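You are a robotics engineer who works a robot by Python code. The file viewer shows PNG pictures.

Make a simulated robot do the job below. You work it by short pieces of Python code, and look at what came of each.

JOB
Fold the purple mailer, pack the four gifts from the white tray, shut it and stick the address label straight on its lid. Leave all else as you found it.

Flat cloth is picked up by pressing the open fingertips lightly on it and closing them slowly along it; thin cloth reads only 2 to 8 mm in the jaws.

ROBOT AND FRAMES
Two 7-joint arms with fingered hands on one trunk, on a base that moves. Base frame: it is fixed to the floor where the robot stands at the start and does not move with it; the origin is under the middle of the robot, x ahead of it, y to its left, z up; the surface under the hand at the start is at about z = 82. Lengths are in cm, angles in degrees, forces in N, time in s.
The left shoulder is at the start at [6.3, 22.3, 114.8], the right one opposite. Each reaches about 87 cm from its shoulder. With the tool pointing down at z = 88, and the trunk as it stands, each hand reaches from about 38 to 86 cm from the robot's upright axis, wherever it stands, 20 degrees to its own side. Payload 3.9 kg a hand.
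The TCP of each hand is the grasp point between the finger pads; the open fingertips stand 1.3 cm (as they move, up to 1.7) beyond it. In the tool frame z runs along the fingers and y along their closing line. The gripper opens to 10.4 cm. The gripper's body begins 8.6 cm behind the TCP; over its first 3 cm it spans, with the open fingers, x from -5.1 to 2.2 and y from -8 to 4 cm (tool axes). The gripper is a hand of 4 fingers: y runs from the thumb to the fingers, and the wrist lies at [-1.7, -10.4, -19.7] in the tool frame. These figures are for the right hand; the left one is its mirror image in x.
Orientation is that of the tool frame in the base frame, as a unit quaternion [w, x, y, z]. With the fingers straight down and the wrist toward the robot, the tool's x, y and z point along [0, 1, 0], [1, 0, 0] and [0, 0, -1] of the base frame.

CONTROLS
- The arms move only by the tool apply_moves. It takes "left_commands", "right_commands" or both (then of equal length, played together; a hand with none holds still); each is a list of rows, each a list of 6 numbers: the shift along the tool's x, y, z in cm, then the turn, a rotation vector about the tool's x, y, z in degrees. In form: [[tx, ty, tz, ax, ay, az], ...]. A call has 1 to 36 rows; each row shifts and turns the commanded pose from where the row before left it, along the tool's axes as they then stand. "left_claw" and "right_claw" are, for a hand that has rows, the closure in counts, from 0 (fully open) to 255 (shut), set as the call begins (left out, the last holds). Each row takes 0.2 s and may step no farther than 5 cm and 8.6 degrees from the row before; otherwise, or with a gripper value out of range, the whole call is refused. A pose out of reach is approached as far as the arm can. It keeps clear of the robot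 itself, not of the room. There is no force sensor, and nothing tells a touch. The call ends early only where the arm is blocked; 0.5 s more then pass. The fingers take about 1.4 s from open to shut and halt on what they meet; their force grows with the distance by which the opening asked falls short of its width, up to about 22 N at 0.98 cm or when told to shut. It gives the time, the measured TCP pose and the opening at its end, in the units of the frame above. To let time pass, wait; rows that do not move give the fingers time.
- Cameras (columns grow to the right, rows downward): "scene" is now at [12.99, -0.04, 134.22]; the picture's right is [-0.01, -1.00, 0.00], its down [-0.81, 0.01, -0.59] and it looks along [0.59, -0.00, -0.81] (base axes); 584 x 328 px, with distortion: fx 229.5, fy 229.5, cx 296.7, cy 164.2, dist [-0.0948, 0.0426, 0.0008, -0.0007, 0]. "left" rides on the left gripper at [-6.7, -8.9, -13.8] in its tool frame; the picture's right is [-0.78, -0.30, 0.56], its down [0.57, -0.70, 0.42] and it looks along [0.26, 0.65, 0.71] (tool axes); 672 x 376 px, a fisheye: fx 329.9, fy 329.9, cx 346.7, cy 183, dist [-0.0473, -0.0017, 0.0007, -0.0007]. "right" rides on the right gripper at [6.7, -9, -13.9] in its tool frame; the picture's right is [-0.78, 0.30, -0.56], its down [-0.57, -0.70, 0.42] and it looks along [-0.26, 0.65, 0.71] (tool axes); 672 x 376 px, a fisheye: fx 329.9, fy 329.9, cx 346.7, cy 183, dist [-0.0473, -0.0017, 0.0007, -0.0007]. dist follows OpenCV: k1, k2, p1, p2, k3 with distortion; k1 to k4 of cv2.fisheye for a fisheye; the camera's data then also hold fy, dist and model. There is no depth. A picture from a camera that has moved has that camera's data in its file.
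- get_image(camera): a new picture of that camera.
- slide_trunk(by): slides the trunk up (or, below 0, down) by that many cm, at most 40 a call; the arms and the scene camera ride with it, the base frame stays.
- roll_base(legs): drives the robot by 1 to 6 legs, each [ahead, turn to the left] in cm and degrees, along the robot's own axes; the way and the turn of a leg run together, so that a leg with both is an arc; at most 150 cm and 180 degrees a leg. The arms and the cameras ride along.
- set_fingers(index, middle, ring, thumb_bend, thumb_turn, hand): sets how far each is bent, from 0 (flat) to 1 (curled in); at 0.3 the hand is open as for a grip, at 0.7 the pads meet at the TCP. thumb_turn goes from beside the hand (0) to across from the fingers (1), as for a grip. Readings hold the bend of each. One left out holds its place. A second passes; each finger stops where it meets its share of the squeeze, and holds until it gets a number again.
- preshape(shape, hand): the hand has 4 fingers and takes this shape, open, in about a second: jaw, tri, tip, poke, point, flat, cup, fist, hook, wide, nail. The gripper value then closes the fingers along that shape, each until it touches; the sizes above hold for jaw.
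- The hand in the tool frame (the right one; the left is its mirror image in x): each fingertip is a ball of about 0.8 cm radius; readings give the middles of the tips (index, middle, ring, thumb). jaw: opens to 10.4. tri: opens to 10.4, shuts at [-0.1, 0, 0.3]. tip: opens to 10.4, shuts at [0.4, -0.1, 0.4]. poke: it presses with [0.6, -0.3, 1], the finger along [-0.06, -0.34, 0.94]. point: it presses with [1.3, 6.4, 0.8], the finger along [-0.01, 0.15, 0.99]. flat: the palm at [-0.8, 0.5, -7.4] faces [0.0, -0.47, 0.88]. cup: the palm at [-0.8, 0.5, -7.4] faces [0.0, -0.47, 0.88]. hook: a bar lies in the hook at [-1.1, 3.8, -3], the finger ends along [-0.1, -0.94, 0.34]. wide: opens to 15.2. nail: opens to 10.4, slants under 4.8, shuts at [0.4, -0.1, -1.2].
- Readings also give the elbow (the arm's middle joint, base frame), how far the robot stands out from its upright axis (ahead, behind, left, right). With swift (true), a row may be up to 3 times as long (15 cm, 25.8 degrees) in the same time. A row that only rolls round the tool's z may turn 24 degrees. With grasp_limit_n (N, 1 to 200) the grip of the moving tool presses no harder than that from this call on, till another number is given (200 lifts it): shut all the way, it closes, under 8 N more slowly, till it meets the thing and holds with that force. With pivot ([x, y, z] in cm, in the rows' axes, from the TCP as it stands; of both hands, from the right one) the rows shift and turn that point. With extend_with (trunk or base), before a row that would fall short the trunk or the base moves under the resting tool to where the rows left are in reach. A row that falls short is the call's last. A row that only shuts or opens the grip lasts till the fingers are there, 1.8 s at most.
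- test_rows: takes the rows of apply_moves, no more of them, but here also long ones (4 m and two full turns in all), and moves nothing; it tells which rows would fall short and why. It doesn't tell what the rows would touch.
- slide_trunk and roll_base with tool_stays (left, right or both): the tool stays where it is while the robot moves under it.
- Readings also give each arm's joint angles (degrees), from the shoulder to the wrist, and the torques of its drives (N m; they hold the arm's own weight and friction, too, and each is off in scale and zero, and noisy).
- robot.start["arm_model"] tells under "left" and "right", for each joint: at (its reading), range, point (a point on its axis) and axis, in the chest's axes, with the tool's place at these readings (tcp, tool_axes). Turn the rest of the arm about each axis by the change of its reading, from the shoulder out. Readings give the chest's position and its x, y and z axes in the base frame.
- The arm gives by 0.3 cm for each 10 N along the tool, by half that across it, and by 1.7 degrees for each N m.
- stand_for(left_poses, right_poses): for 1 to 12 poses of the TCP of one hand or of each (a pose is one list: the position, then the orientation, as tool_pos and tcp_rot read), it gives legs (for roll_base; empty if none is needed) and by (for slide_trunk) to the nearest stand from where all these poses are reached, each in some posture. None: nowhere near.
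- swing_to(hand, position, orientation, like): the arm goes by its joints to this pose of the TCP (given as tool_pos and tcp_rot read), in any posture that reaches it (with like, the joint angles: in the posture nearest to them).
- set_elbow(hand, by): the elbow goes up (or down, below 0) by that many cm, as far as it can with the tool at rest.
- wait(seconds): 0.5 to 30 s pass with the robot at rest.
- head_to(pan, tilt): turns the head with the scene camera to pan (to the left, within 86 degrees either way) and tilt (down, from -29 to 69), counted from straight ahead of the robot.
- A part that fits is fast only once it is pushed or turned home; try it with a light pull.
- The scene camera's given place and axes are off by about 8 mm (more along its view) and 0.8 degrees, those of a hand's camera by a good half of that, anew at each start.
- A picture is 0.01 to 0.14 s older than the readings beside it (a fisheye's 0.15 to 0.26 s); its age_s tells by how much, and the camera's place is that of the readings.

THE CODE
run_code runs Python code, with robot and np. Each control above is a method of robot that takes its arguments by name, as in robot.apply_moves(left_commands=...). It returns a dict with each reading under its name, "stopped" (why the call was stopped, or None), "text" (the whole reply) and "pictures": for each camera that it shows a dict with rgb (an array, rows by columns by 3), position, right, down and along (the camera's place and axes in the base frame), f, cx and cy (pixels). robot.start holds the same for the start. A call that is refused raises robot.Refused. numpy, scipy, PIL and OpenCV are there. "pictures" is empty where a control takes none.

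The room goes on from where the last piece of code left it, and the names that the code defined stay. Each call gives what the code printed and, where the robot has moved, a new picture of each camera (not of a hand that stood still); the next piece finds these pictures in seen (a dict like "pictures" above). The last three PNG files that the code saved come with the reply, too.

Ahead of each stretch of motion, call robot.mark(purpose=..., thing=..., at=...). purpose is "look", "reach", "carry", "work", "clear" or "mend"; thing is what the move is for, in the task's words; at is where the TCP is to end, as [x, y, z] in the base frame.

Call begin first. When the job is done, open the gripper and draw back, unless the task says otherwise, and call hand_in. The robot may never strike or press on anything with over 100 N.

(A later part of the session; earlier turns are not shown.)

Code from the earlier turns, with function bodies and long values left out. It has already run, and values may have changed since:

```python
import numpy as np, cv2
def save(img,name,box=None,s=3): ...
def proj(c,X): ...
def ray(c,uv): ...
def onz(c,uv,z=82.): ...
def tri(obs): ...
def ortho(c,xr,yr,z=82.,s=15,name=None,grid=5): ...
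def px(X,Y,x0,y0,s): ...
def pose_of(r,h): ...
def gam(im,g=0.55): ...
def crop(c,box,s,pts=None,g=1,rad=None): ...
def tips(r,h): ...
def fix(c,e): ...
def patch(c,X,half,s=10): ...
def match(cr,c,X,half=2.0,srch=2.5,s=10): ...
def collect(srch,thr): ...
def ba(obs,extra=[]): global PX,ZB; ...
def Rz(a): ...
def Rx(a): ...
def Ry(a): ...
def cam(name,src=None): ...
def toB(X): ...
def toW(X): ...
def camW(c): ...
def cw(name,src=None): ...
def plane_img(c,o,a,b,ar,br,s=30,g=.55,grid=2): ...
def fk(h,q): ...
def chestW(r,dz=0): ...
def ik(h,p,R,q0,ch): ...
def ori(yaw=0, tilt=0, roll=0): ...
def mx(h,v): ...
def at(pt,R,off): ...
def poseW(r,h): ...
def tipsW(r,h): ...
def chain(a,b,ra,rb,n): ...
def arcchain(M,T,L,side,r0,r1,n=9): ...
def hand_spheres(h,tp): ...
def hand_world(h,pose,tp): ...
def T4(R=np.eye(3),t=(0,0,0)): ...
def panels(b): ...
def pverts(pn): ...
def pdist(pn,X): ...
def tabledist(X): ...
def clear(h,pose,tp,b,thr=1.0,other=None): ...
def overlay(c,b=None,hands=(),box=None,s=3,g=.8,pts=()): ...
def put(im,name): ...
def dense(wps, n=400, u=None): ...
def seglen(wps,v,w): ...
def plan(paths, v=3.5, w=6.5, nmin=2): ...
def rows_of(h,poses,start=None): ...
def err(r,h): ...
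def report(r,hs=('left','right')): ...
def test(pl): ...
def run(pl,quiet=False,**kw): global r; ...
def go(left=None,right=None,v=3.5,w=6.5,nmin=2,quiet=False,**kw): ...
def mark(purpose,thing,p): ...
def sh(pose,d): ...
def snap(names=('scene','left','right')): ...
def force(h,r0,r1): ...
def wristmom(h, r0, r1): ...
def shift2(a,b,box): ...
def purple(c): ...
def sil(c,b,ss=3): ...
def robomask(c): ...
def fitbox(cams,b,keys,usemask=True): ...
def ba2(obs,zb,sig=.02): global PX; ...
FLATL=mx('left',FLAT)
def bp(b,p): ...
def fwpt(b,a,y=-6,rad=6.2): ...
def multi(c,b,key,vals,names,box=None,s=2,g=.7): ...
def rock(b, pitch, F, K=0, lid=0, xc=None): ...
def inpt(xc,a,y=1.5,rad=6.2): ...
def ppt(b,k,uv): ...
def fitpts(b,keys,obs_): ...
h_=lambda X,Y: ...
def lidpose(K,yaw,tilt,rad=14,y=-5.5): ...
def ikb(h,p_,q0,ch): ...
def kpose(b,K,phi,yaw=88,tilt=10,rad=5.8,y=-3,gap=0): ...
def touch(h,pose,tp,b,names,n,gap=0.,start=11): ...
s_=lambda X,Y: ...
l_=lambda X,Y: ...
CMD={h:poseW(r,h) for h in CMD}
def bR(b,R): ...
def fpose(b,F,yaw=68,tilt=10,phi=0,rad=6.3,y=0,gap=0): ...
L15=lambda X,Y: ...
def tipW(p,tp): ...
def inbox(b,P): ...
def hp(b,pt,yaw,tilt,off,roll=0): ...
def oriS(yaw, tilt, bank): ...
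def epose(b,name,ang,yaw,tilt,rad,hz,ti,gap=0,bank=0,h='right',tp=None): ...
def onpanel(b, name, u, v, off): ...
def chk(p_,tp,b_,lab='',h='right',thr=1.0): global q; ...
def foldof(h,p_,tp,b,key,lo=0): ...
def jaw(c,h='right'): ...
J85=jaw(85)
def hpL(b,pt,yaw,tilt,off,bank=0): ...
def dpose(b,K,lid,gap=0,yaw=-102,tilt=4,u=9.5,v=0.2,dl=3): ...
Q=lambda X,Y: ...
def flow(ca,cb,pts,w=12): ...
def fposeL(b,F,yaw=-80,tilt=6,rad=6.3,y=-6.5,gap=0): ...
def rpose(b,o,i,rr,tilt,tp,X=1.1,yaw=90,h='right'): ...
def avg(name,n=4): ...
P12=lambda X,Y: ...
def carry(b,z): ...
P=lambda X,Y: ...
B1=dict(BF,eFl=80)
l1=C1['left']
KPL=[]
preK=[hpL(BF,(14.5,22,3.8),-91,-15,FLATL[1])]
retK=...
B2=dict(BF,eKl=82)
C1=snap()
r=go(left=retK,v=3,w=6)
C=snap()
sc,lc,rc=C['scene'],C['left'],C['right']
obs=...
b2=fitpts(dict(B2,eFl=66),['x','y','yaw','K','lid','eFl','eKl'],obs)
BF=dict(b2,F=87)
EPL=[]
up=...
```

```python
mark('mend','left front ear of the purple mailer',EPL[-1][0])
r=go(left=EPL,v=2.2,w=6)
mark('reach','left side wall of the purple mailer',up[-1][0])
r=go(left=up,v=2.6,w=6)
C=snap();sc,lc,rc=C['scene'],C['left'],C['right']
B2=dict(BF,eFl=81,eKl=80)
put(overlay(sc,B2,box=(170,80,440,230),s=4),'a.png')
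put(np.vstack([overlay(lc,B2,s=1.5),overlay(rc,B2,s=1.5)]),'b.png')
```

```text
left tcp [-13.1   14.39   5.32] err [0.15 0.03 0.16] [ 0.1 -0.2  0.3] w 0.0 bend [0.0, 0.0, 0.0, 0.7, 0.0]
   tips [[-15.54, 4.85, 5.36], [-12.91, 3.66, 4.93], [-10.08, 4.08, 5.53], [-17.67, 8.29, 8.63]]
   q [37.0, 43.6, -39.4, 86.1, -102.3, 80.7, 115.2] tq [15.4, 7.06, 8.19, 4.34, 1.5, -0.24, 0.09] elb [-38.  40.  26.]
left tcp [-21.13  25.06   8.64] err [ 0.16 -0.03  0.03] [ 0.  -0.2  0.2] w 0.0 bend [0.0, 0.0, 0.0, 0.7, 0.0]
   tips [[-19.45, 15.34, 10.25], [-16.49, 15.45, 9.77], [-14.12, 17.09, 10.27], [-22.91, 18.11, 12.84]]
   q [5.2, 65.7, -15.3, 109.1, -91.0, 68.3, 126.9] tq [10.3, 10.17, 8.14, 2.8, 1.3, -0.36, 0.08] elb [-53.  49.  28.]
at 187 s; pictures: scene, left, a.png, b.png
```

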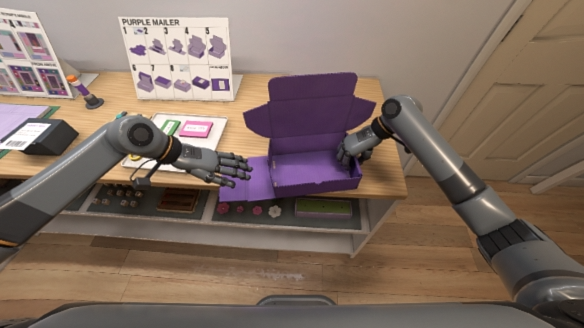

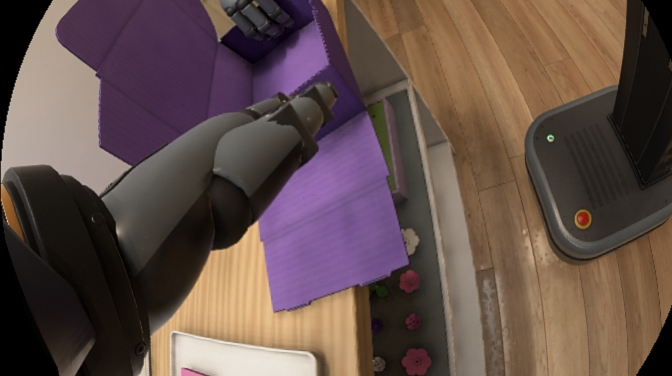

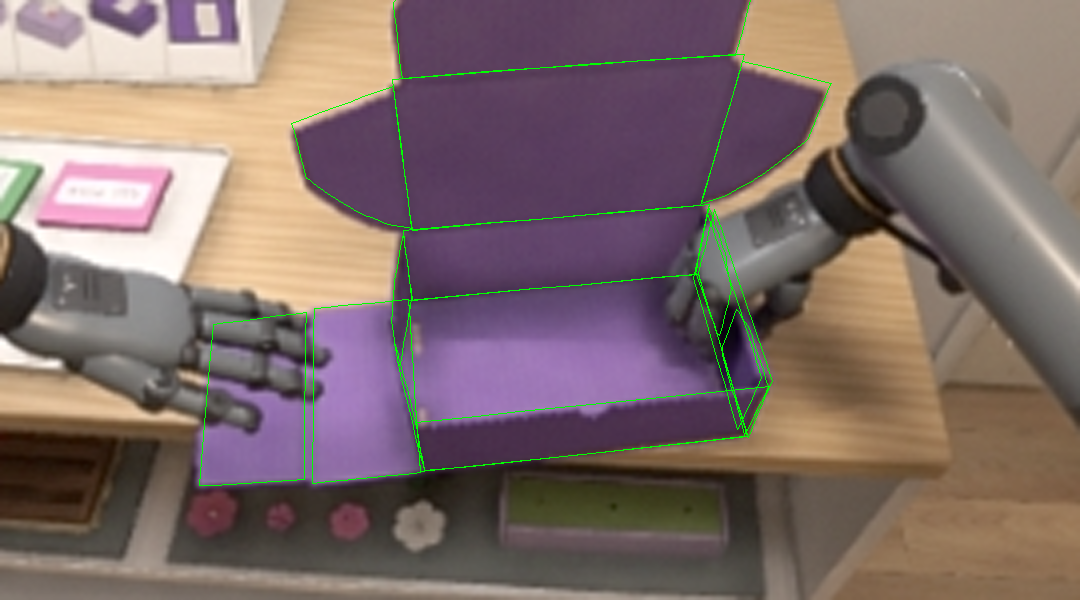

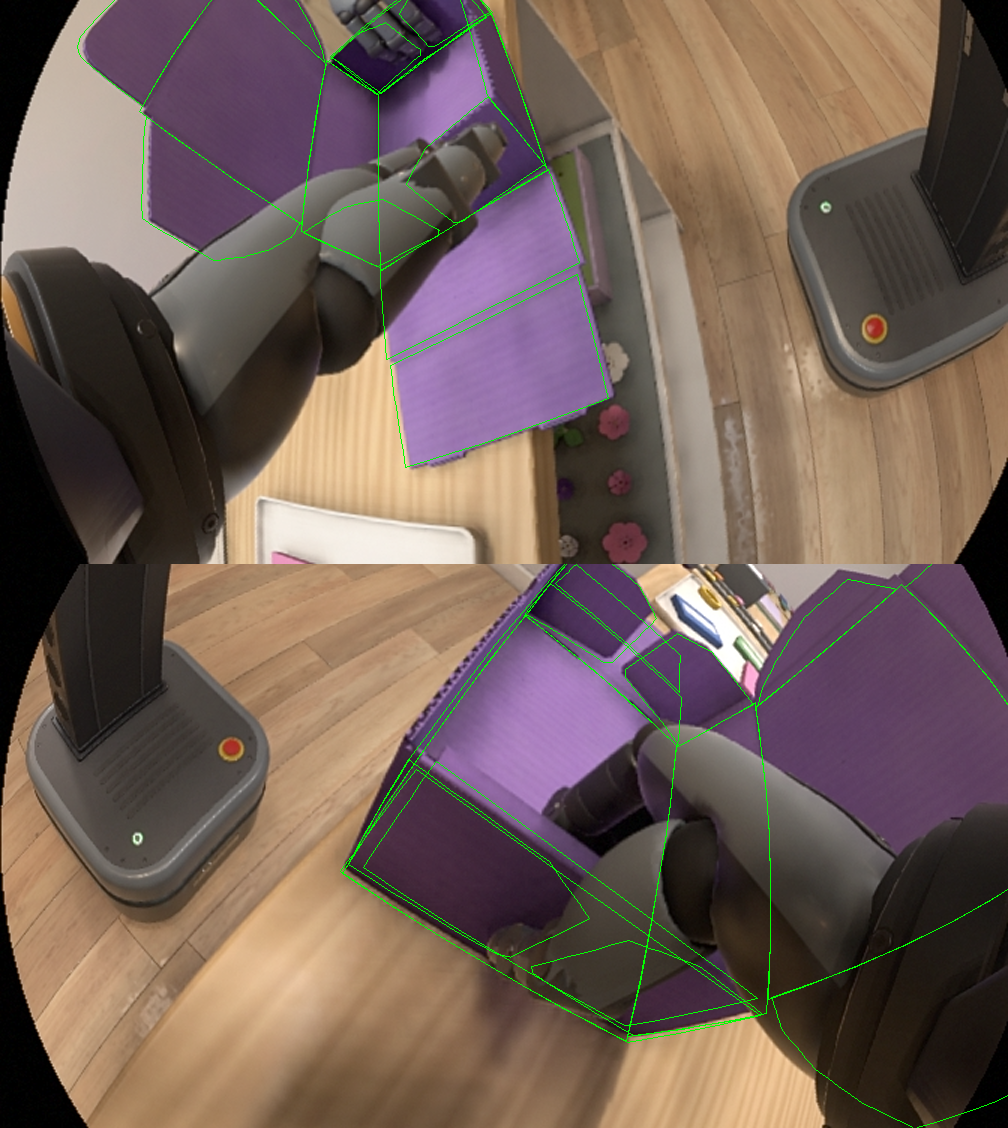

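```python
Ca=dict(C);Ca['left']=avg('left')
mark('clear','right side wall of the purple mailer',CMD['right'][0]+[0,0,1.1])
pl=plan({'right':[sh(CMD['right'],(0,0,1.1))]},v=.4,w=3)
r=run(pl,right_claw=185)
C=snap();C['left']=avg('left');sc,lc,rc=C['scene'],C['left'],C['right']
print(np.round(inbox(BF,tipsW(r,'right')),1))
put(np.vstack([crop(Ca['left'],(200,0,350,80),7,g=.45),crop(lc,(200,0,350,80),7,g=.45)]),'a.png')
put(np.vstack([crop(Ca['right'],(200,0,560,360),1.8,g=.55),crop(rc,(200,0,560,360),1.8,g=.55)]),'b.png')
put(np.hstack([crop(Ca['scene'],(325,140,375,195),10,g=.5),crop(sc,(325,140,375,195),10,g=.5)]),'c.png')
```

```text
right tcp [ -8.97 -14.34   3.54] err [-0.08 -0.19  0.04] [ 0.   0.2 -0. ] w 2.86 bend [0.59, 0.58, 0.59, 0.6, 1.0]
   tips [[-10.17, -12.25, 3.01], [-8.21, -11.89, 3.15], [-6.25, -11.76, 3.46], [-8.51, -16.47, 3.42]]
   q [25.0, 39.2, -23.7, 97.5, 78.0, -86.5, -61.9] tq [14.62, 6.72, 8.46, 5.65, 0.03, 0.36, 0.12] elb [-38. -37.  21.]
[[ -2.3 -10.1   3. ]
 [ -0.3 -10.1   3.1]
 [  1.7 -10.3   3.5]
 [ -1.4 -14.5   3.4]]
at 188 s; pictures: scene, right, a.png, b.png, c.png
```

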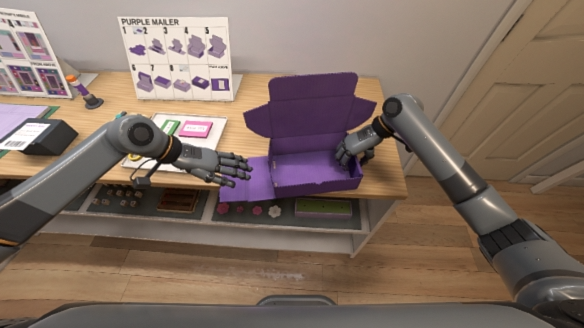

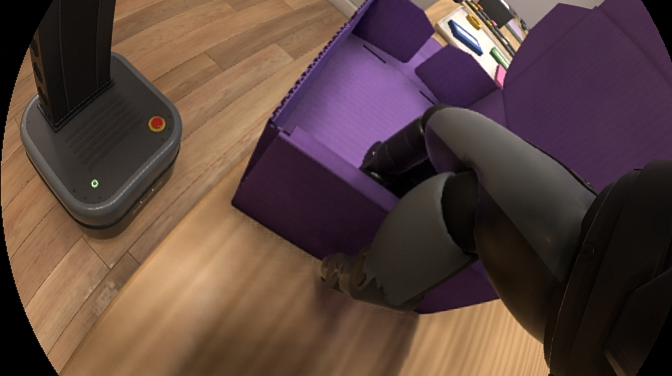

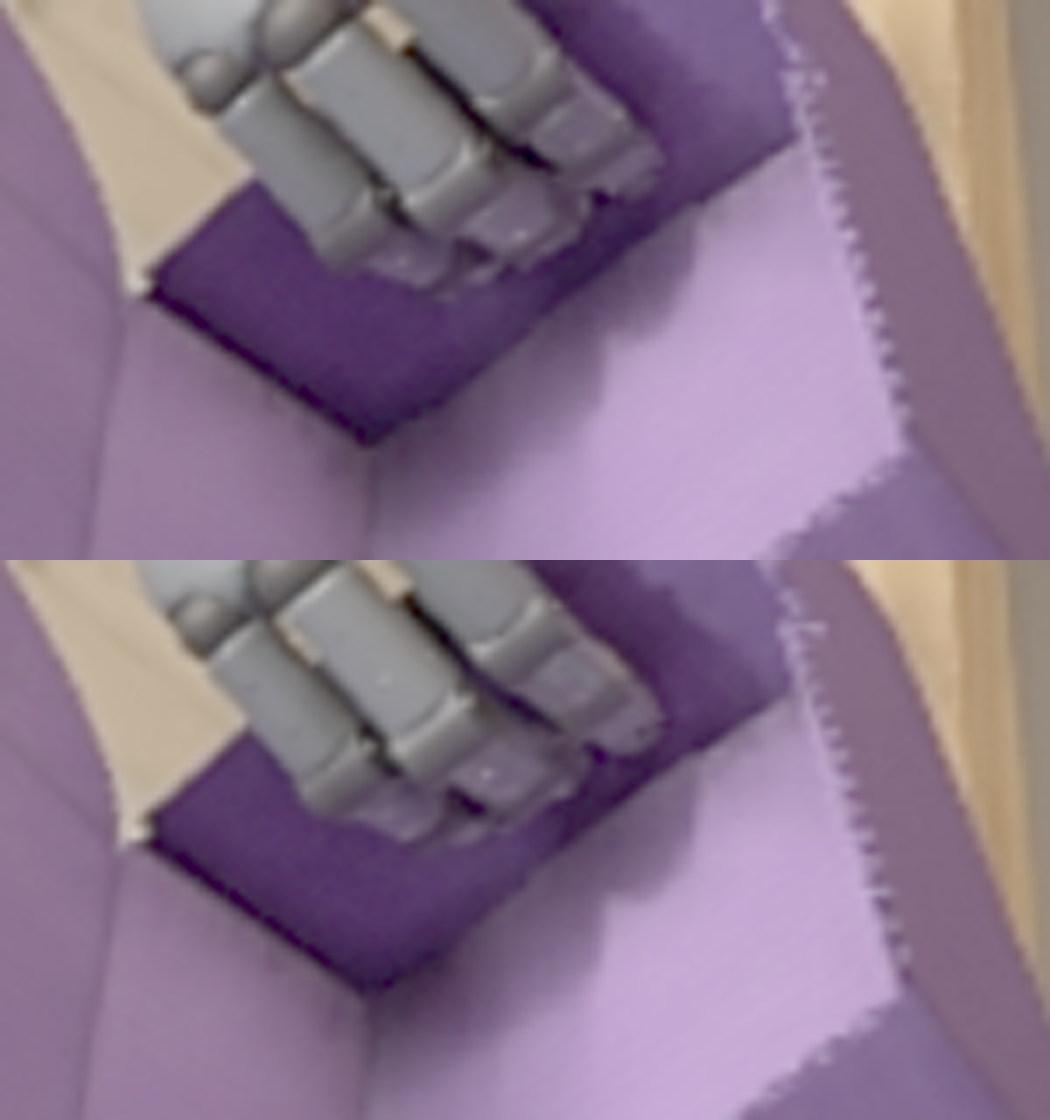

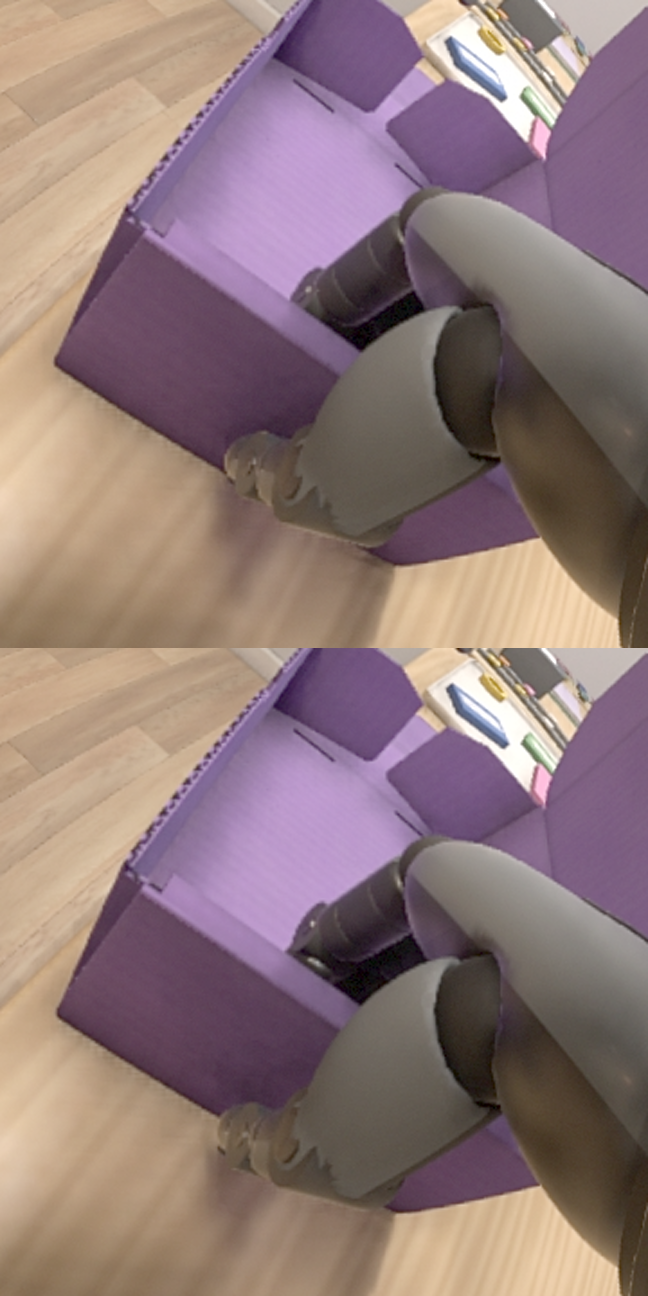

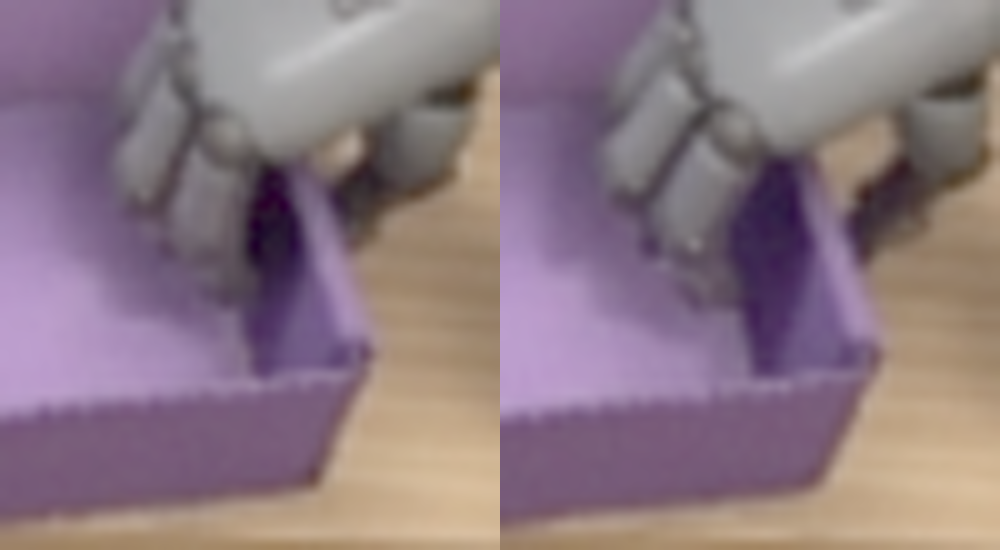

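```python
BF=dict(B2,x=-9.72,y=-2.0,yaw=9.8,F=84.5,K=85)
ch=chestW(r);q=r['right_joint angles']
RH=[hp(BF,(-1.3,-12.3,6),90,0,[0,0,0]),hp(BF,(-1.2,-11.8,10.6),90,0,[0,0,0]),hp(BF,(-0.8,-5,10.6),90,1,[0,0,0]),hp(BF,(-0.6,-4,5),90,1.7,[0,0,0]),hp(BF,(-0.6,-4,2.2),90,1.7,[0,0,0]),hp(BF,(-0.6,-4,0.7),90,1.7,[0,0,0])]
for p_ in RH: chk(p_,J85,BF,thr=1.2)
q=r['left_joint angles'];JL85=jaw(85,'left');JL120=jaw(120,'left')
A0=[hpL(BF,(-6,21,8),-68,-2,FLATL[2]),hpL(BF,(-8.7,23.5,3.5),-55,2,FLATL[2]),hpL(BF,(-9.9,24,0.5),-50,8,FLATL[2]),hpL(BF,(-9.3,24,-2.3),-48,10,FLATL[2]),hpL(BF,(-7.3,24,-2.6),-48,10,FLATL[2]),hpL(BF,(-5.3,24,-2.6),-48,10,FLATL[2])]
for p_ in A0: chk(p_,FLATL,BF,h='left')
A1=[]
for o,i,X,yaw,tilt,rr in [(14,2,-4.8,-50,10,3.4),(28,4,-2.2,-60,13,3.8),(42,6,1,-74,19,4.5),(56,7,3,-85,26,5.1),(70,8,3.8,-90,32,5.5)]:
    b_=dict(BF,ol=o,il=i);M=panels(b_)['il'][0]
    p_=touch('left',at(ppt(b_,'il',(X,rr)),bR(BF,ori(yaw,tilt)),FLATL[2]),FLATL,b_,['il','ol'],-M[:3,2],.05,4);A1.append(p_);chk(p_,FLATL,b_,(o,i),h='left')
chk(A1[-1],jaw(0,'left'),dict(BF,ol=55,il=3),'jaw',h='left')
LB=[]
for o,i,rr,tilt in [(62,5,4.5,38),(76,9,5.2,42),(88,16,5.4,45),(90.5,35,5.5,46),(90.5,60,5.5,43),(90.5,88,5.3,37)]:
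    p_,b_=rpose(dict(BF,eFl=90,eKl=90),o,i,rr,tilt,JL85,X=1.0,yaw=-90,h='left');LB.append(p_);chk(p_,JL85,b_,(o,i),h='left')
t_=test(plan({'left':A0,'right':RH},v=2.5,w=6));t_=test(plan({'left':A0+A1+LB},v=4,w=8))
```

```text
[[-2.3, -8.0, 5.3], [-0.2, -8.0, 5.2], [2.0, -8.0, 5.6], [-1.3, -16.7, 5.4]] [29, 47, -29, 99, 88, -82, -61] 0.0 []
 [[-2.2, -7.5, 9.9], [-0.1, -7.5, 9.8], [2.1, -7.5, 10.2], [-1.2, -16.2, 10.0]] [36, 55, -33, 103, 96, -79, -57] 0.0 []
 [[-1.8, -0.7, 10.0], [0.3, -0.7, 9.9], [2.5, -0.7, 10.3], [-0.8, -9.4, 10.0]] [41, 51, -41, 104, 94, -74, -50] 0.0 []
 [[-1.6, 0.3, 4.4], [0.5, 0.4, 4.3], [2.7, 0.3, 4.7], [-0.6, -8.3, 4.3]] [39, 48, -46, 100, 92, -68, -54] 0.0 []
 [[-1.6, 0.3, 1.6], [0.5, 0.4, 1.5], [2.7, 0.3, 1.9], [-0.6, -8.3, 1.5]] [39, 47, -48, 97, 91, -66, -57] 0.0 ['base-thumbtip 0.6', 'table-thumbtip 0.8']
 [[-1.6, 0.3, 0.1], [0.5, 0.4, 0.0], [2.7, 0.3, 0.4], [-0.6, -8.3, 0.0]] [39, 46, -49, 95, 91, -65, -58] 0.0 ['base-indextip -0.8', 'table-thumbtip -0.7']
 [[-11.2, 19.0, 8.1], [-8.4, 19.3, 7.2], [-6.0, 21.0, 8.0], [-14.8, 21.7, 10.6]] [-17, 69, -6, 122, -96, 54, 137] 0.0 []
 [[-13.3, 20.4, 3.6], [-10.6, 21.3, 2.8], [-8.7, 23.5, 3.5], [-17.6, 22.4, 5.8]] [-35, 55, -1, 125, -109, 46, 138] 0.0 []
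 [[-14.2, 20.5, 0.6], [-11.5, 21.6, -0.1], [-9.9, 24.0, 0.5], [-18.8, 22.3, 2.4]] [-41, 50, -6, 120, -105, 32, 127] 0.0 []
 [[-13.5, 20.3, -2.3], [-10.8, 21.5, -2.9], [-9.3, 24.0, -2.3], [-18.2, 22.0, -0.6]] [-37, 52, -14, 114, -100, 23, 122] 0.0 []
 [[-11.5, 20.3, -2.6], [-8.8, 21.5, -3.2], [-7.3, 24.0, -2.6], [-16.2, 22.0, -0.9]] [-33, 53, -16, 112, -99, 23, 125] 0.0 ['il-ring 1.0']
 [[-9.5, 20.3, -2.6], [-6.8, 21.5, -3.2], [-5.3, 24.0, -2.6], [-14.2, 22.0, -0.9]] [-29, 53, -16, 110, -100, 25, 126] 0.0 ['il-ring -0.2']
(14, 2) [[-9.1, 21.1, 1.1], [-6.4, 22.2, 0.4], [-4.8, 24.6, 1.0], [-13.7, 22.9, 2.7]] [-30, 58, -13, 114, -96, 27, 128] 0.0 ['ol-indextip 0.9', 'il-ring 0.1']
(28, 4) [[-7.0, 21.8, 4.1], [-4.2, 22.4, 3.5], [-2.2, 24.5, 4.0], [-11.3, 24.4, 5.5]] [-23, 57, -10, 108, -80, 39, 109] 0.0 ['il-index 0.1']
(42, 6) [[-4.4, 21.8, 7.9], [-1.4, 21.6, 7.4], [1.0, 23.2, 7.9], [-7.9, 25.5, 8.9]] [-9, 54, -11, 95, -69, 56, 94] 0.0 ['il-indextip 0.1']
(56, 7) [[-2.5, 20.6, 11.0], [0.3, 19.9, 10.6], [3.0, 21.0, 11.0], [-5.3, 25.1, 11.4]] [4, 51, -17, 82, -62, 68, 85] 0.0 ['il-middletip 0.1']
(70, 8) [[-1.8, 18.2, 13.2], [1.0, 17.2, 12.9], [3.8, 18.2, 13.2], [-4.1, 22.9, 13.1]] [11, 49, -22, 77, -56, 72, 81] 0.0 ['il-middletip 0.0']
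jaw [[-1.3, 19.9, 8.9], [1.0, 19.8, 8.9], [3.4, 20.0, 9.2], [-0.1, 30.1, 2.8]] [12, 50, -24, 77, -54, 71, 80] 0.0 ['il-middle -0.2']
(62, 5) [[-1.1, 19.5, 11.3], [1.0, 19.4, 11.3], [3.2, 19.7, 11.6], [-0.1, 26.4, 6.1]] [12, 50, -24, 80, -49, 70, 80] 0.0 ['il-middle 0.0']
(76, 9) [[-1.1, 15.8, 13.5], [1.0, 15.7, 13.5], [3.2, 16.0, 13.8], [-0.1, 22.4, 7.9]] [13, 48, -26, 83, -47, 67, 82] 0.0 ['il-middletip 0.1']
(88, 16) [[-1.1, 12.2, 14.1], [1.0, 12.2, 14.1], [3.2, 12.4, 14.4], [-0.1, 18.5, 8.1]] [15, 45, -28, 83, -46, 63, 81] 0.0 ['il-middletip 0.1']
(90.5, 35) [[-1.1, 9.7, 13.6], [1.0, 9.7, 13.6], [3.2, 9.9, 13.9], [-0.1, 15.9, 7.5]] [16, 42, -31, 83, -46, 61, 81] 0.0 ['il-middletip 0.1']
(90.5, 60) [[-1.1, 7.7, 12.0], [1.0, 7.6, 12.0], [3.2, 7.9, 12.3], [-0.1, 14.2, 6.3]] [18, 42, -34, 82, -49, 58, 82] 0.0 ['ol-thumbtip 1.0', 'il-middletip 0.1']
(90.5, 88) [[-1.1, 6.7, 9.5], [1.0, 6.6, 9.5], [3.2, 6.8, 9.8], [-0.1, 13.7, 4.4]] [21, 43, -38, 82, -53, 55, 85] 0.0 ['eFl-thumbtip 0.9', 'eKl-thumbtip 1.0', 'ol-thumbtip 0.5', 'il-middletip 0.1']
14 rows: every row is in reach
left fingertips at the last pose, as now bent (base frame): [[32.6, -17.6, 79.5], [35.4, -16.5, 79.3], [36.9, -14.0, 79.6], [28.0, -16.0, 81.1]]
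right fingertips at the last pose, as now bent (base frame): [[40.3, -39.8, 82.4], [42.3, -39.7, 82.4], [44.3, -39.8, 82.8], [41.3, -44.2, 82.4]]
20 rows: every row is in reach
left fingertips at the last pose, as now bent (base frame): [[40.3, -33.6, 97.2], [43.0, -34.7, 97.5], [45.9, -33.8, 97.3], [37.9, -29.1, 96.7]]
at 188 s; pictures: scene
```

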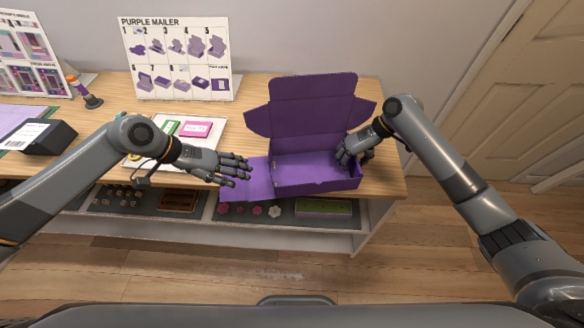

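```python
mark('reach','left side wall of the purple mailer',A0[-1][0])
r0=r;r=go(left=A0,right=RH,v=2.4,w=6,right_claw=85)
C=snap();sc,lc,rc=C['scene'],C['left'],C['right']
print(np.round(inbox(BF,tipsW(r,'right')),1),np.round(inbox(BF,tipsW(r,'left')),1))
put(overlay(sc,BF,box=(150,80,440,250),s=3.6),'a.png')
put(np.vstack([overlay(lc,BF,s=1.5),overlay(rc,BF,s=1.5)]),'b.png')
```

```text
left tcp [-28.49  23.27  -6.57] err [ 0.1  -0.04  0.01] [ 0.4 -0.2 -0.2] w 0.0 bend [0.0, 0.0, 0.0, 0.7, 0.0]
   tips [[-22.55, 16.31, -2.54], [-20.01, 17.91, -2.76], [-18.94, 20.61, -2.45], [-27.38, 17.19, -1.01]]
   q [-29.0, 50.9, -15.0, 109.8, -101.9, 26.7, 126.6] tq [2.39, 7.89, 6.01, 6.39, 1.19, -0.8, 0.06] elb [-68.  44.  24.]
right tcp [-9.9  -5.88  1.45] err [-0.27  0.17  0.75] [-0.8 -0.6 -0.1] w 7.03 bend [0.43, 0.43, 0.44, 0.43, 0.99]
   tips [[-11.78, -1.92, 1.13], [-9.52, -1.4, 1.15], [-7.3, -1.26, 1.51], [-9.16, -10.29, 1.07]]
   q [27.4, 32.1, -30.8, 95.5, 74.1, -80.6, -58.5] tq [7.96, 6.14, 3.85, 1.88, -0.65, 0.01, -0.13] elb [-37. -33.  20.]
[[-2.   0.4  1.1]
 [ 0.3  0.6  1.1]
 [ 2.5  0.3  1.5]
 [-0.9 -8.3  1.1]] [[ -9.5  20.2  -2.5]
 [ -6.8  21.4  -2.8]
 [ -5.2  23.8  -2.5]
 [-14.1  21.9  -1. ]]
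at 192 s; pictures: scene, right, left, a.png, b.png
```

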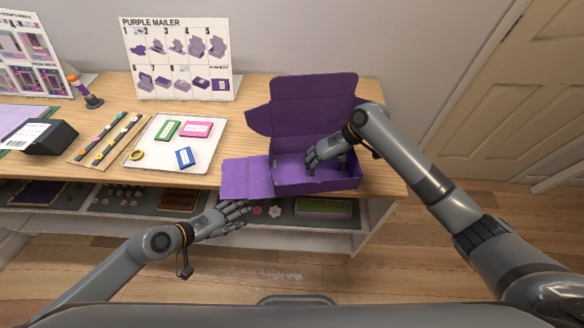

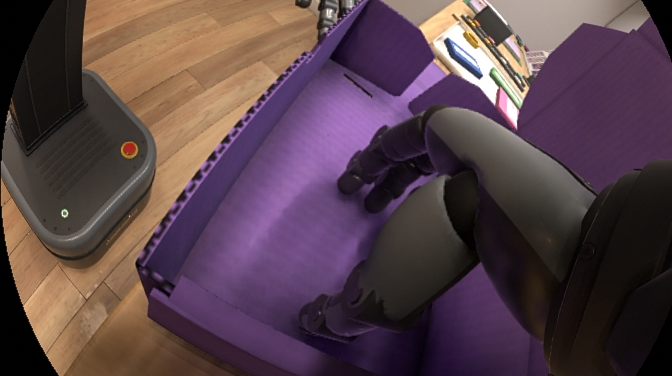

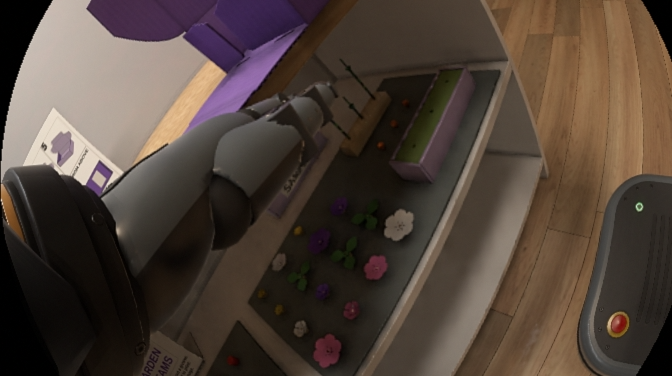

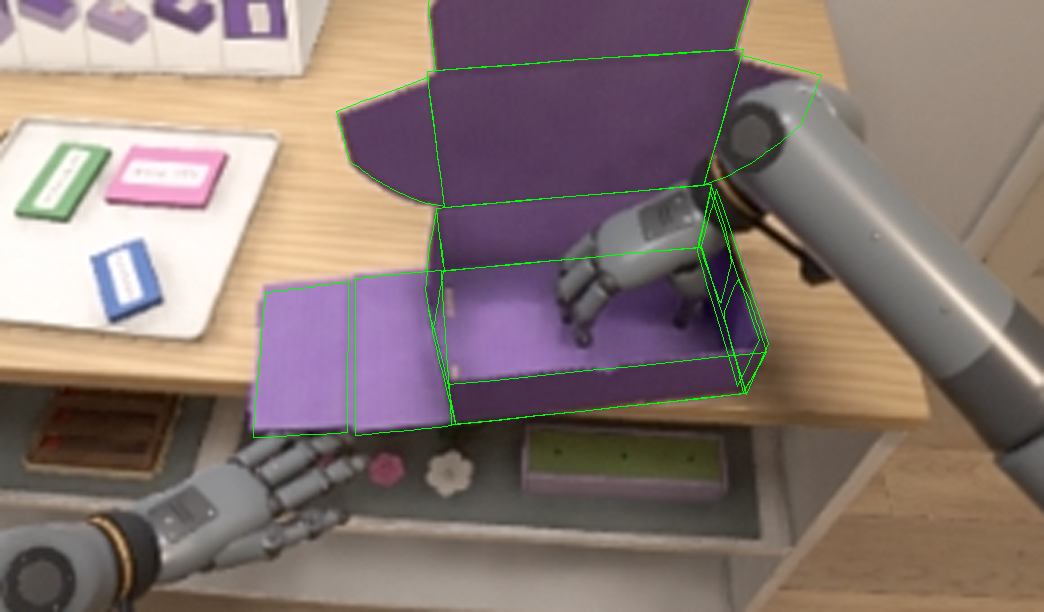

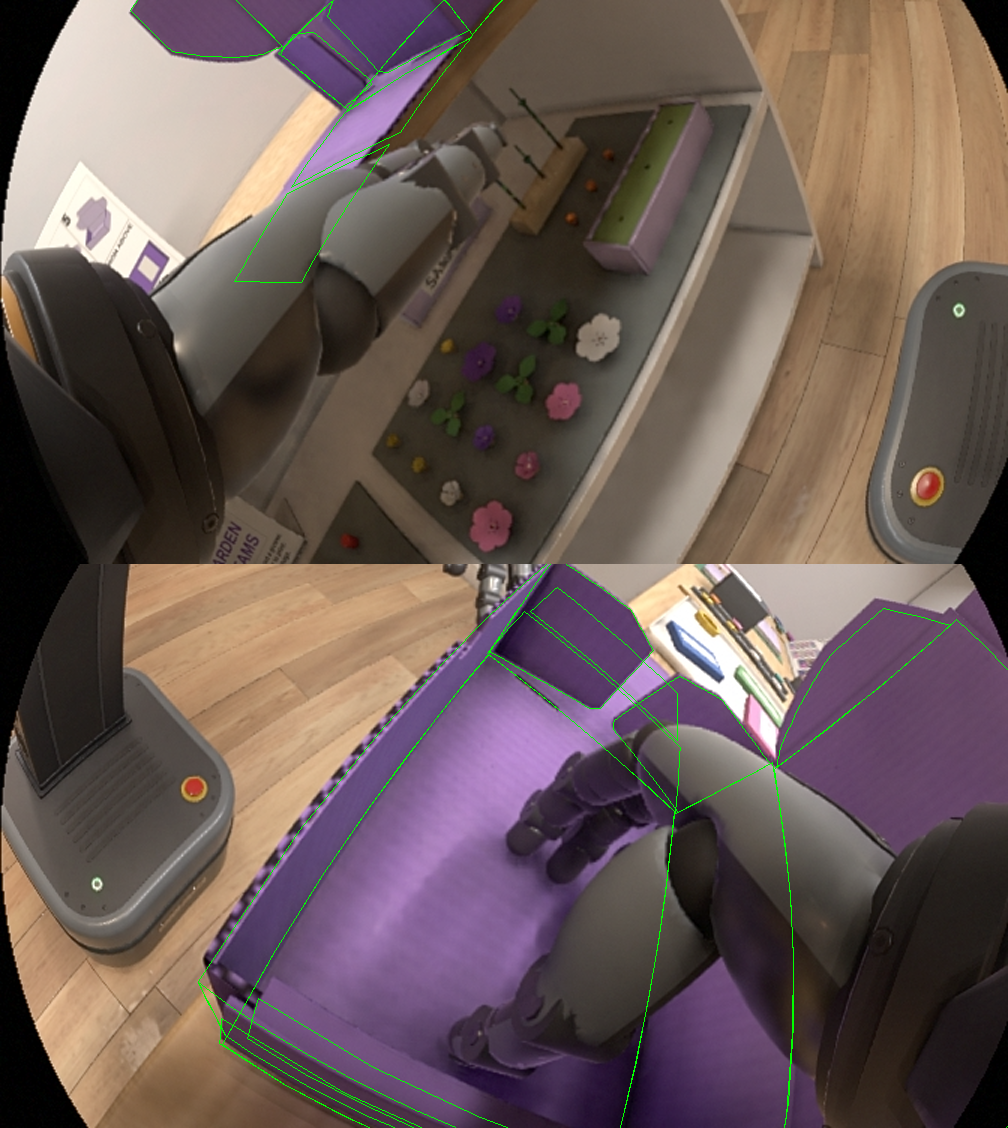

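```python
mark('work','left side wall of the purple mailer',A1[-1][0])
r=go(left=A1,v=2.0,w=5)
C=snap();sc,lc,rc=C['scene'],C['left'],C['right']
b_=dict(BF,ol=70,il=8)
put(overlay(sc,b_,box=(170,80,440,230),s=4),'a.png')
put(np.vstack([overlay(lc,b_,s=1.5),overlay(rc,b_,s=1.5)]),'b.png')
```

```text
left tcp [-14.14  22.57   5.94] err [-0.05 -0.15 -0.12] [0.2 0.1 0.1] w 9.6 bend [0.0, 0.0, 0.0, 0.7, 0.0]
   tips [[-14.47, 15.63, 12.96], [-11.65, 14.86, 13.6], [-9.13, 16.28, 13.18], [-17.72, 19.68, 12.87]]
   q [10.2, 45.2, -17.6, 76.7, -61.4, 74.4, 83.0] tq [11.37, 9.28, 7.09, 4.83, 1.49, 0.17, 0.09] elb [-50.  43.  21.]
at 195 s; pictures: scene, right, left, a.png, b.png
```

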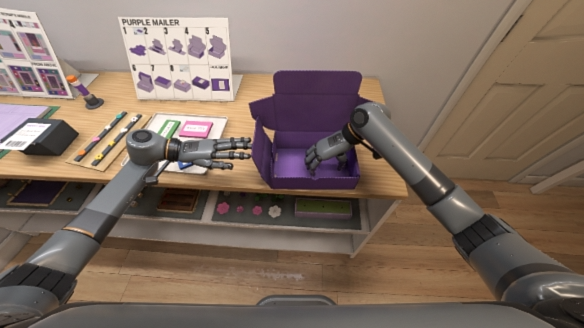

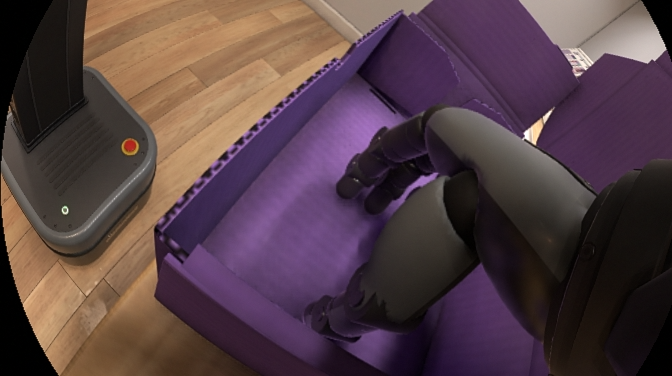

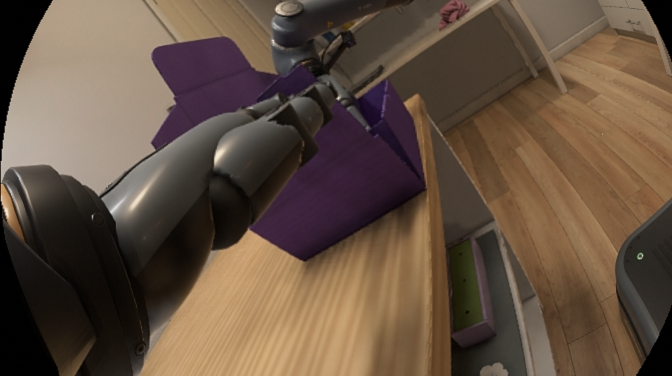

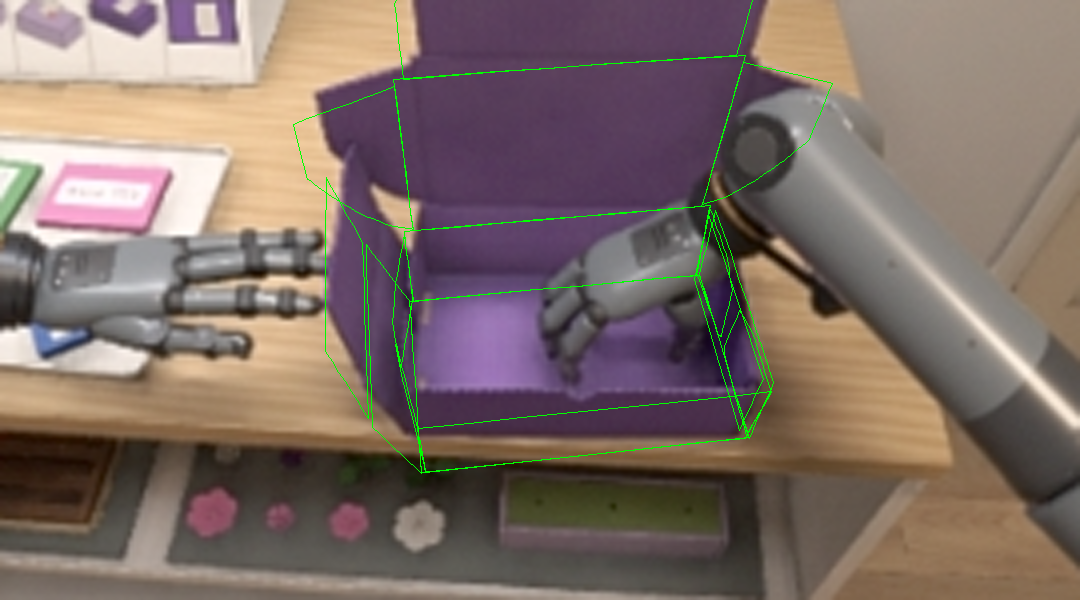

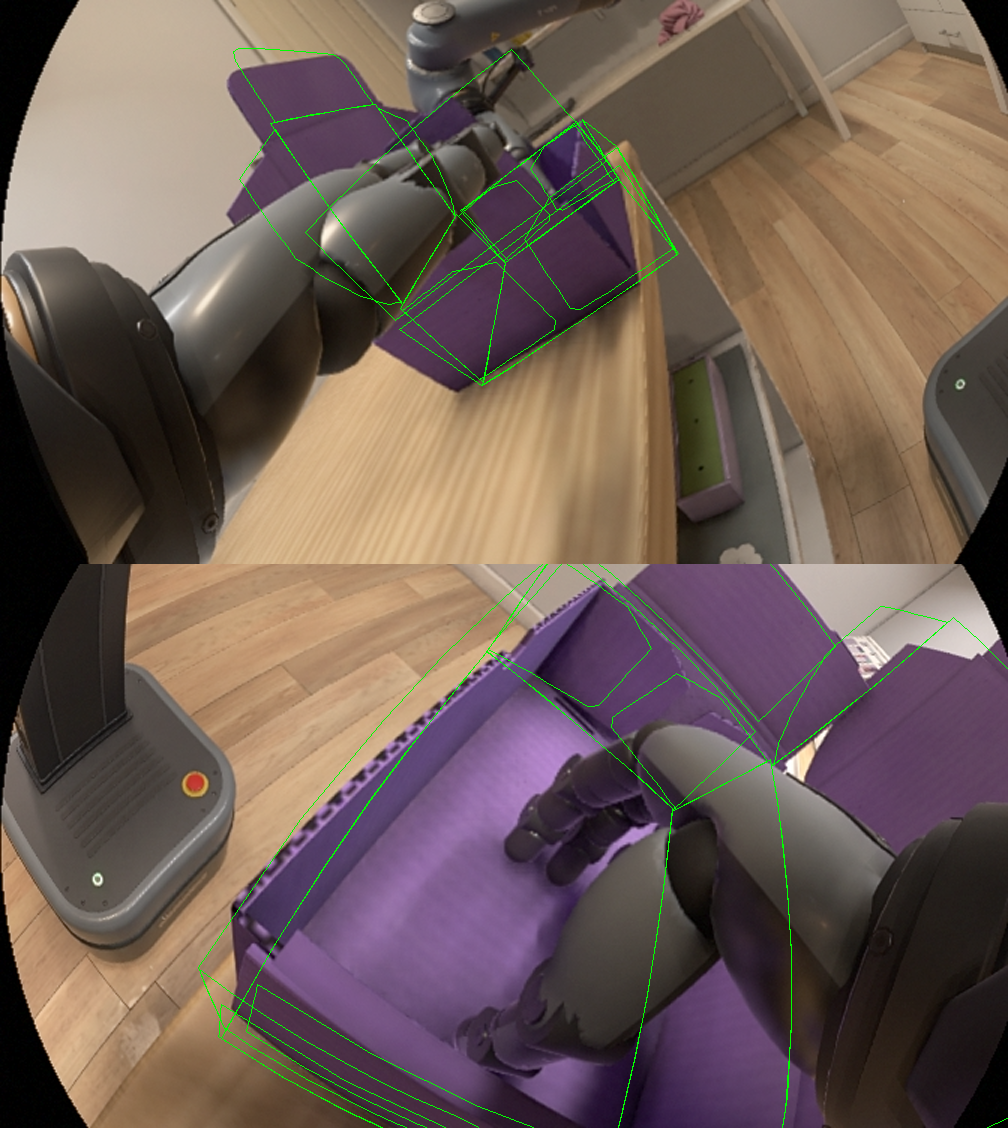

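```python
P=lambda X,Y:px(X,Y,170,80,4)
obs=[(sc,'dl',(12.5,6.9),P(315,96)),(sc,'lid',(15.6,11.4),P(413,57)),(sc,'lid',(15.6,-11.4),P(759,57)),(sc,'K',(7.9,11.7),P(423,202)),(sc,'F',(-7.8,0),P(581,390)),(sc,'F',(-7.8,12.1),P(416,388)),(sc,'il',(7.4,7.7),P(352,143)),(sc,'il',(-7.4,7.7),P(327,305)),(sc,'base',(4.25,11.85),P(426,315)),(sc,'F',(0,-12.1),P(747,437)),
(lc,'ol',(8.1,0),L15(457,391)),(lc,'ol',(-8.1,0),L15(637,280)),(lc,'il',(-7.4,7.7),L15(452,97)),(lc,'dl',(12.5,6.9),L15(227,217)),(rc,'F',(-7.8,12.1),L15(601,580-564)),(rc,'F',(-7.8,-12.1),L15(236,905-564)),(rc,'il',(7.4,7.7),L15(869,681-564)),(rc,'dl',(12.5,6.9),L15(911,644-564))]
b2=fitpts(dict(b_,yaw=2,x=-8.3),['x','y','yaw','K','lid','F','ol','il'],obs)
put(overlay(sc,b2,box=(170,80,440,230),s=4),'a.png')
put(np.vstack([overlay(lc,b2,s=1.5),overlay(rc,b2,s=1.5)]),'b.png')
print(np.round(inbox(b2,tipsW(r,'right')),1),np.round(inbox(b2,tipsW(r,'left')),1))
```

```text
{'x': -8.47, 'y': -1.72, 'yaw': 2.41, 'K': 82.92, 'lid': 14.5, 'F': 85.65, 'ol': 71.27, 'il': 10.03} res [1.8 1.6 1.3 0.3 1.2 4.4 1.  1.5 1.6 4.4 3.2 5.7 4.2 4.8 2.8 1.5 8.3 4.7]
[[-3.  -0.2  1.3]
 [-0.9  0.1  1.3]
 [ 1.3  0.4  1.6]
 [-0.8 -8.5  1.2]] [[-5.3 17.6 13. ]
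 [-2.5 16.7 13.6]
 [ 0.1 18.  13.2]
 [-8.3 21.8 12.9]]
at 195 s; pictures: a.png, b.png
```

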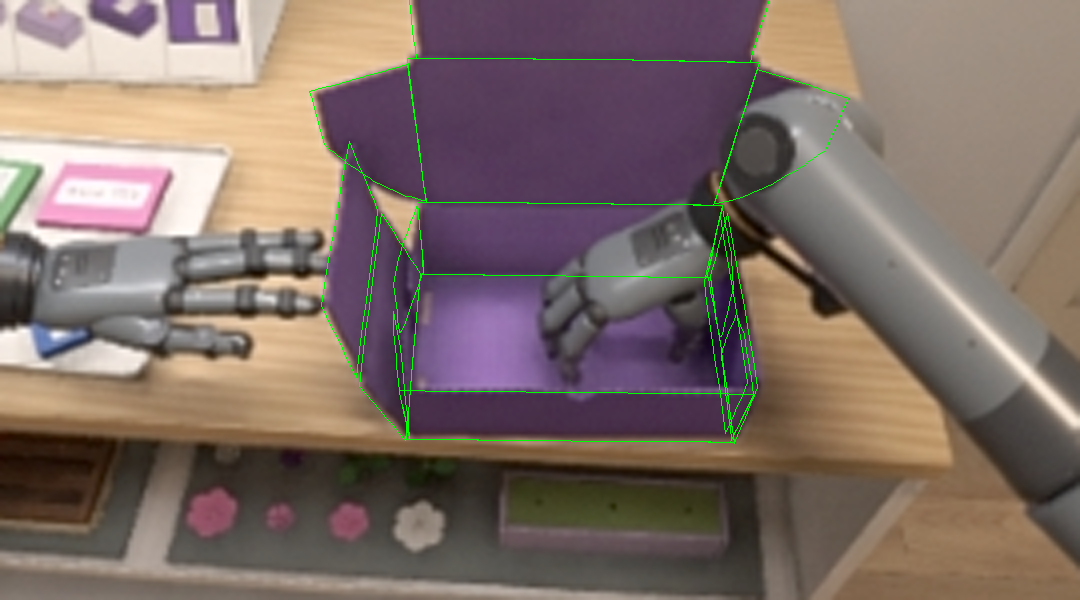

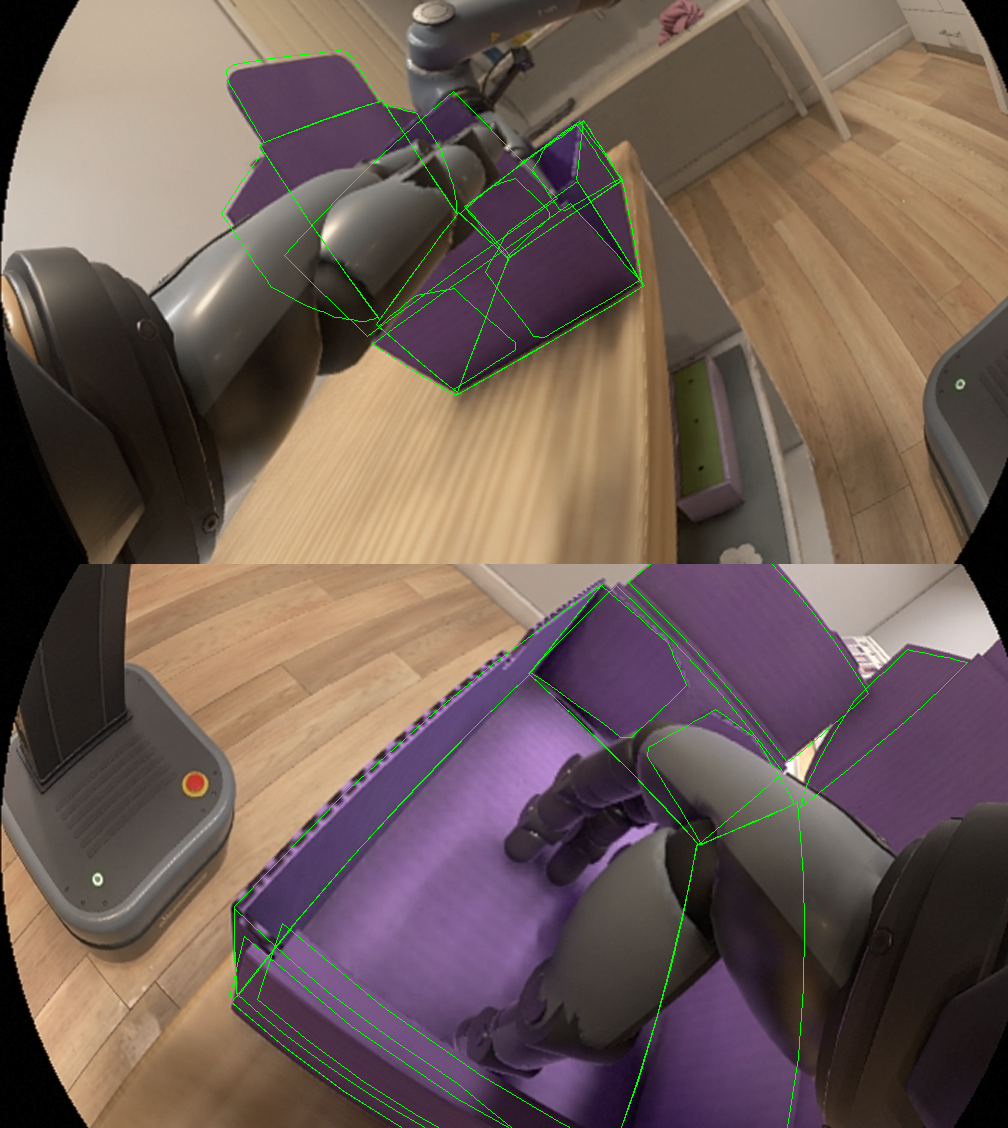

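```python
BF=dict(b2,K=84,lid=12.5,F=85,eFl=90,eKl=90,x=-8.45,y=-1.9)
q=r['left_joint angles'];ch=chestW(r);LB=[]
for o,i,rr,tilt,X,yaw in [(55,3,4.2,36,0.2,-87),(63,5,4.8,39,1.0,-90),(76,9,5.2,42,1,-90),(88,16,5.4,45,1,-90),(90.5,35,5.5,46,1,-90),(90.5,60,5.5,43,1,-90),(90.5,88,5.3,37,1,-90)]:
    p_,b_=rpose(BF,o,i,rr,tilt,JL85,X=X,yaw=yaw,h='left');LB.append(p_);chk(p_,JL85,b_,(o,i),h='left')
chk(CMD['left'],jaw(0,'left'),dict(BF,ol=55,il=3),'jaw',h='left');print(np.round(tipW(CMD['left'],jaw(0,'left'))[3],1))
t_=test(plan({'left':LB},v=1.8,w=5))
if 'every row' in t_['text']:
    mark('work','left side wall of the purple mailer',LB[-1][0])
    r=robot.preshape(shape='jaw',hand='left')
    r=go(left=LB,v=1.7,w=5,left_claw=85)
    C=snap();sc,lc,rc=C['scene'],C['left'],C['right']
    print(np.round(inbox(BF,tipsW(r,'left')),1))
    put(np.vstack([overlay(sc,b_,box=(170,80,440,230),s=4),crop(sc,(170,80,440,230),4,g=.7)]),'a.png')
    put(np.vstack([overlay(lc,b_,s=1.5),overlay(rc,b_,s=1.5)]),'b.png')
```

```text
(55, 3) [[-1.9, 21.2, 9.7], [0.2, 21.2, 9.6], [2.4, 21.5, 10.0], [-1.3, 28.3, 4.7]] [22, 46, -26, 64, -52, 80, 77] 0.0 ['il-middle 0.1']
(63, 5) [[-1.1, 19.4, 11.7], [1.0, 19.3, 11.7], [3.2, 19.5, 12.0], [-0.1, 26.2, 6.4]] [27, 47, -33, 62, -45, 81, 75] 0.0 ['il-middle 0.1']
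(76, 9) [[-1.1, 15.8, 13.5], [1.0, 15.7, 13.5], [3.2, 16.0, 13.8], [-0.1, 22.4, 7.9]] [28, 47, -36, 66, -41, 76, 77] 0.0 ['il-middletip 0.1']
(88, 16) [[-1.1, 12.2, 14.1], [1.0, 12.2, 14.1], [3.2, 12.4, 14.4], [-0.1, 18.5, 8.1]] [28, 44, -39, 68, -39, 72, 76] 0.0 ['il-middletip 0.1']
(90.5, 35) [[-1.1, 9.7, 13.6], [1.0, 9.7, 13.6], [3.2, 9.9, 13.9], [-0.1, 15.9, 7.5]] [29, 42, -41, 69, -38, 69, 75] 0.0 ['il-middletip 0.1']
(90.5, 60) [[-1.1, 7.7, 12.0], [1.0, 7.6, 12.0], [3.2, 7.9, 12.3], [-0.1, 14.2, 6.3]] [31, 42, -44, 69, -39, 66, 76] 0.0 ['ol-thumbtip 1.0', 'il-middletip 0.0']
(90.5, 88) [[-1.1, 6.7, 9.5], [1.0, 6.6, 9.5], [3.2, 6.8, 9.8], [-0.1, 13.7, 4.4]] [33, 42, -48, 69, -43, 62, 78] 0.0 ['eFl-thumbtip 0.9', 'ol-thumbtip 0.5', 'il-middletip 0.1']
jaw [[-5.1, 19.6, 8.9], [-2.8, 19.7, 8.9], [-0.5, 20.2, 9.2], [-5.2, 29.8, 2.8]] [17, 59, -38, 79, -40, 64, 74] 0.0 ['il-middle -0.2']
[-14.9  27.7   2.8]
14 rows: every row is in reach
left fingertips at the last pose, as now bent (base frame): [[42.2, -33.6, 97.2], [44.8, -35.1, 97.9], [47.6, -34.6, 97.3], [40.3, -28.8, 96.7]]
left tcp [-8.79  8.88  7.6 ] err [0.2  0.26 0.1 ] [-0.  -0.4  0.2] w 7.1 bend [0.43, 0.42, 0.43, 0.43, 0.99]
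   tips [[-9.74, 5.22, 9.77], [-7.56, 5.27, 9.96], [-5.38, 5.59, 10.21], [-8.98, 12.16, 4.66]]
   q [26.1, 31.1, -27.8, 66.2, -63.6, 72.0, 84.0] tq [14.42, 7.14, 5.77, 5.35, 0.73, -0.18, 0.11] elb [-41.  36.  19.]
[[-1.   7.2  9.8]
 [ 1.2  7.1 10. ]
 [ 3.4  7.3 10.2]
 [ 0.1 14.1  4.7]]
at 199 s; pictures: scene, left, a.png, b.png
```

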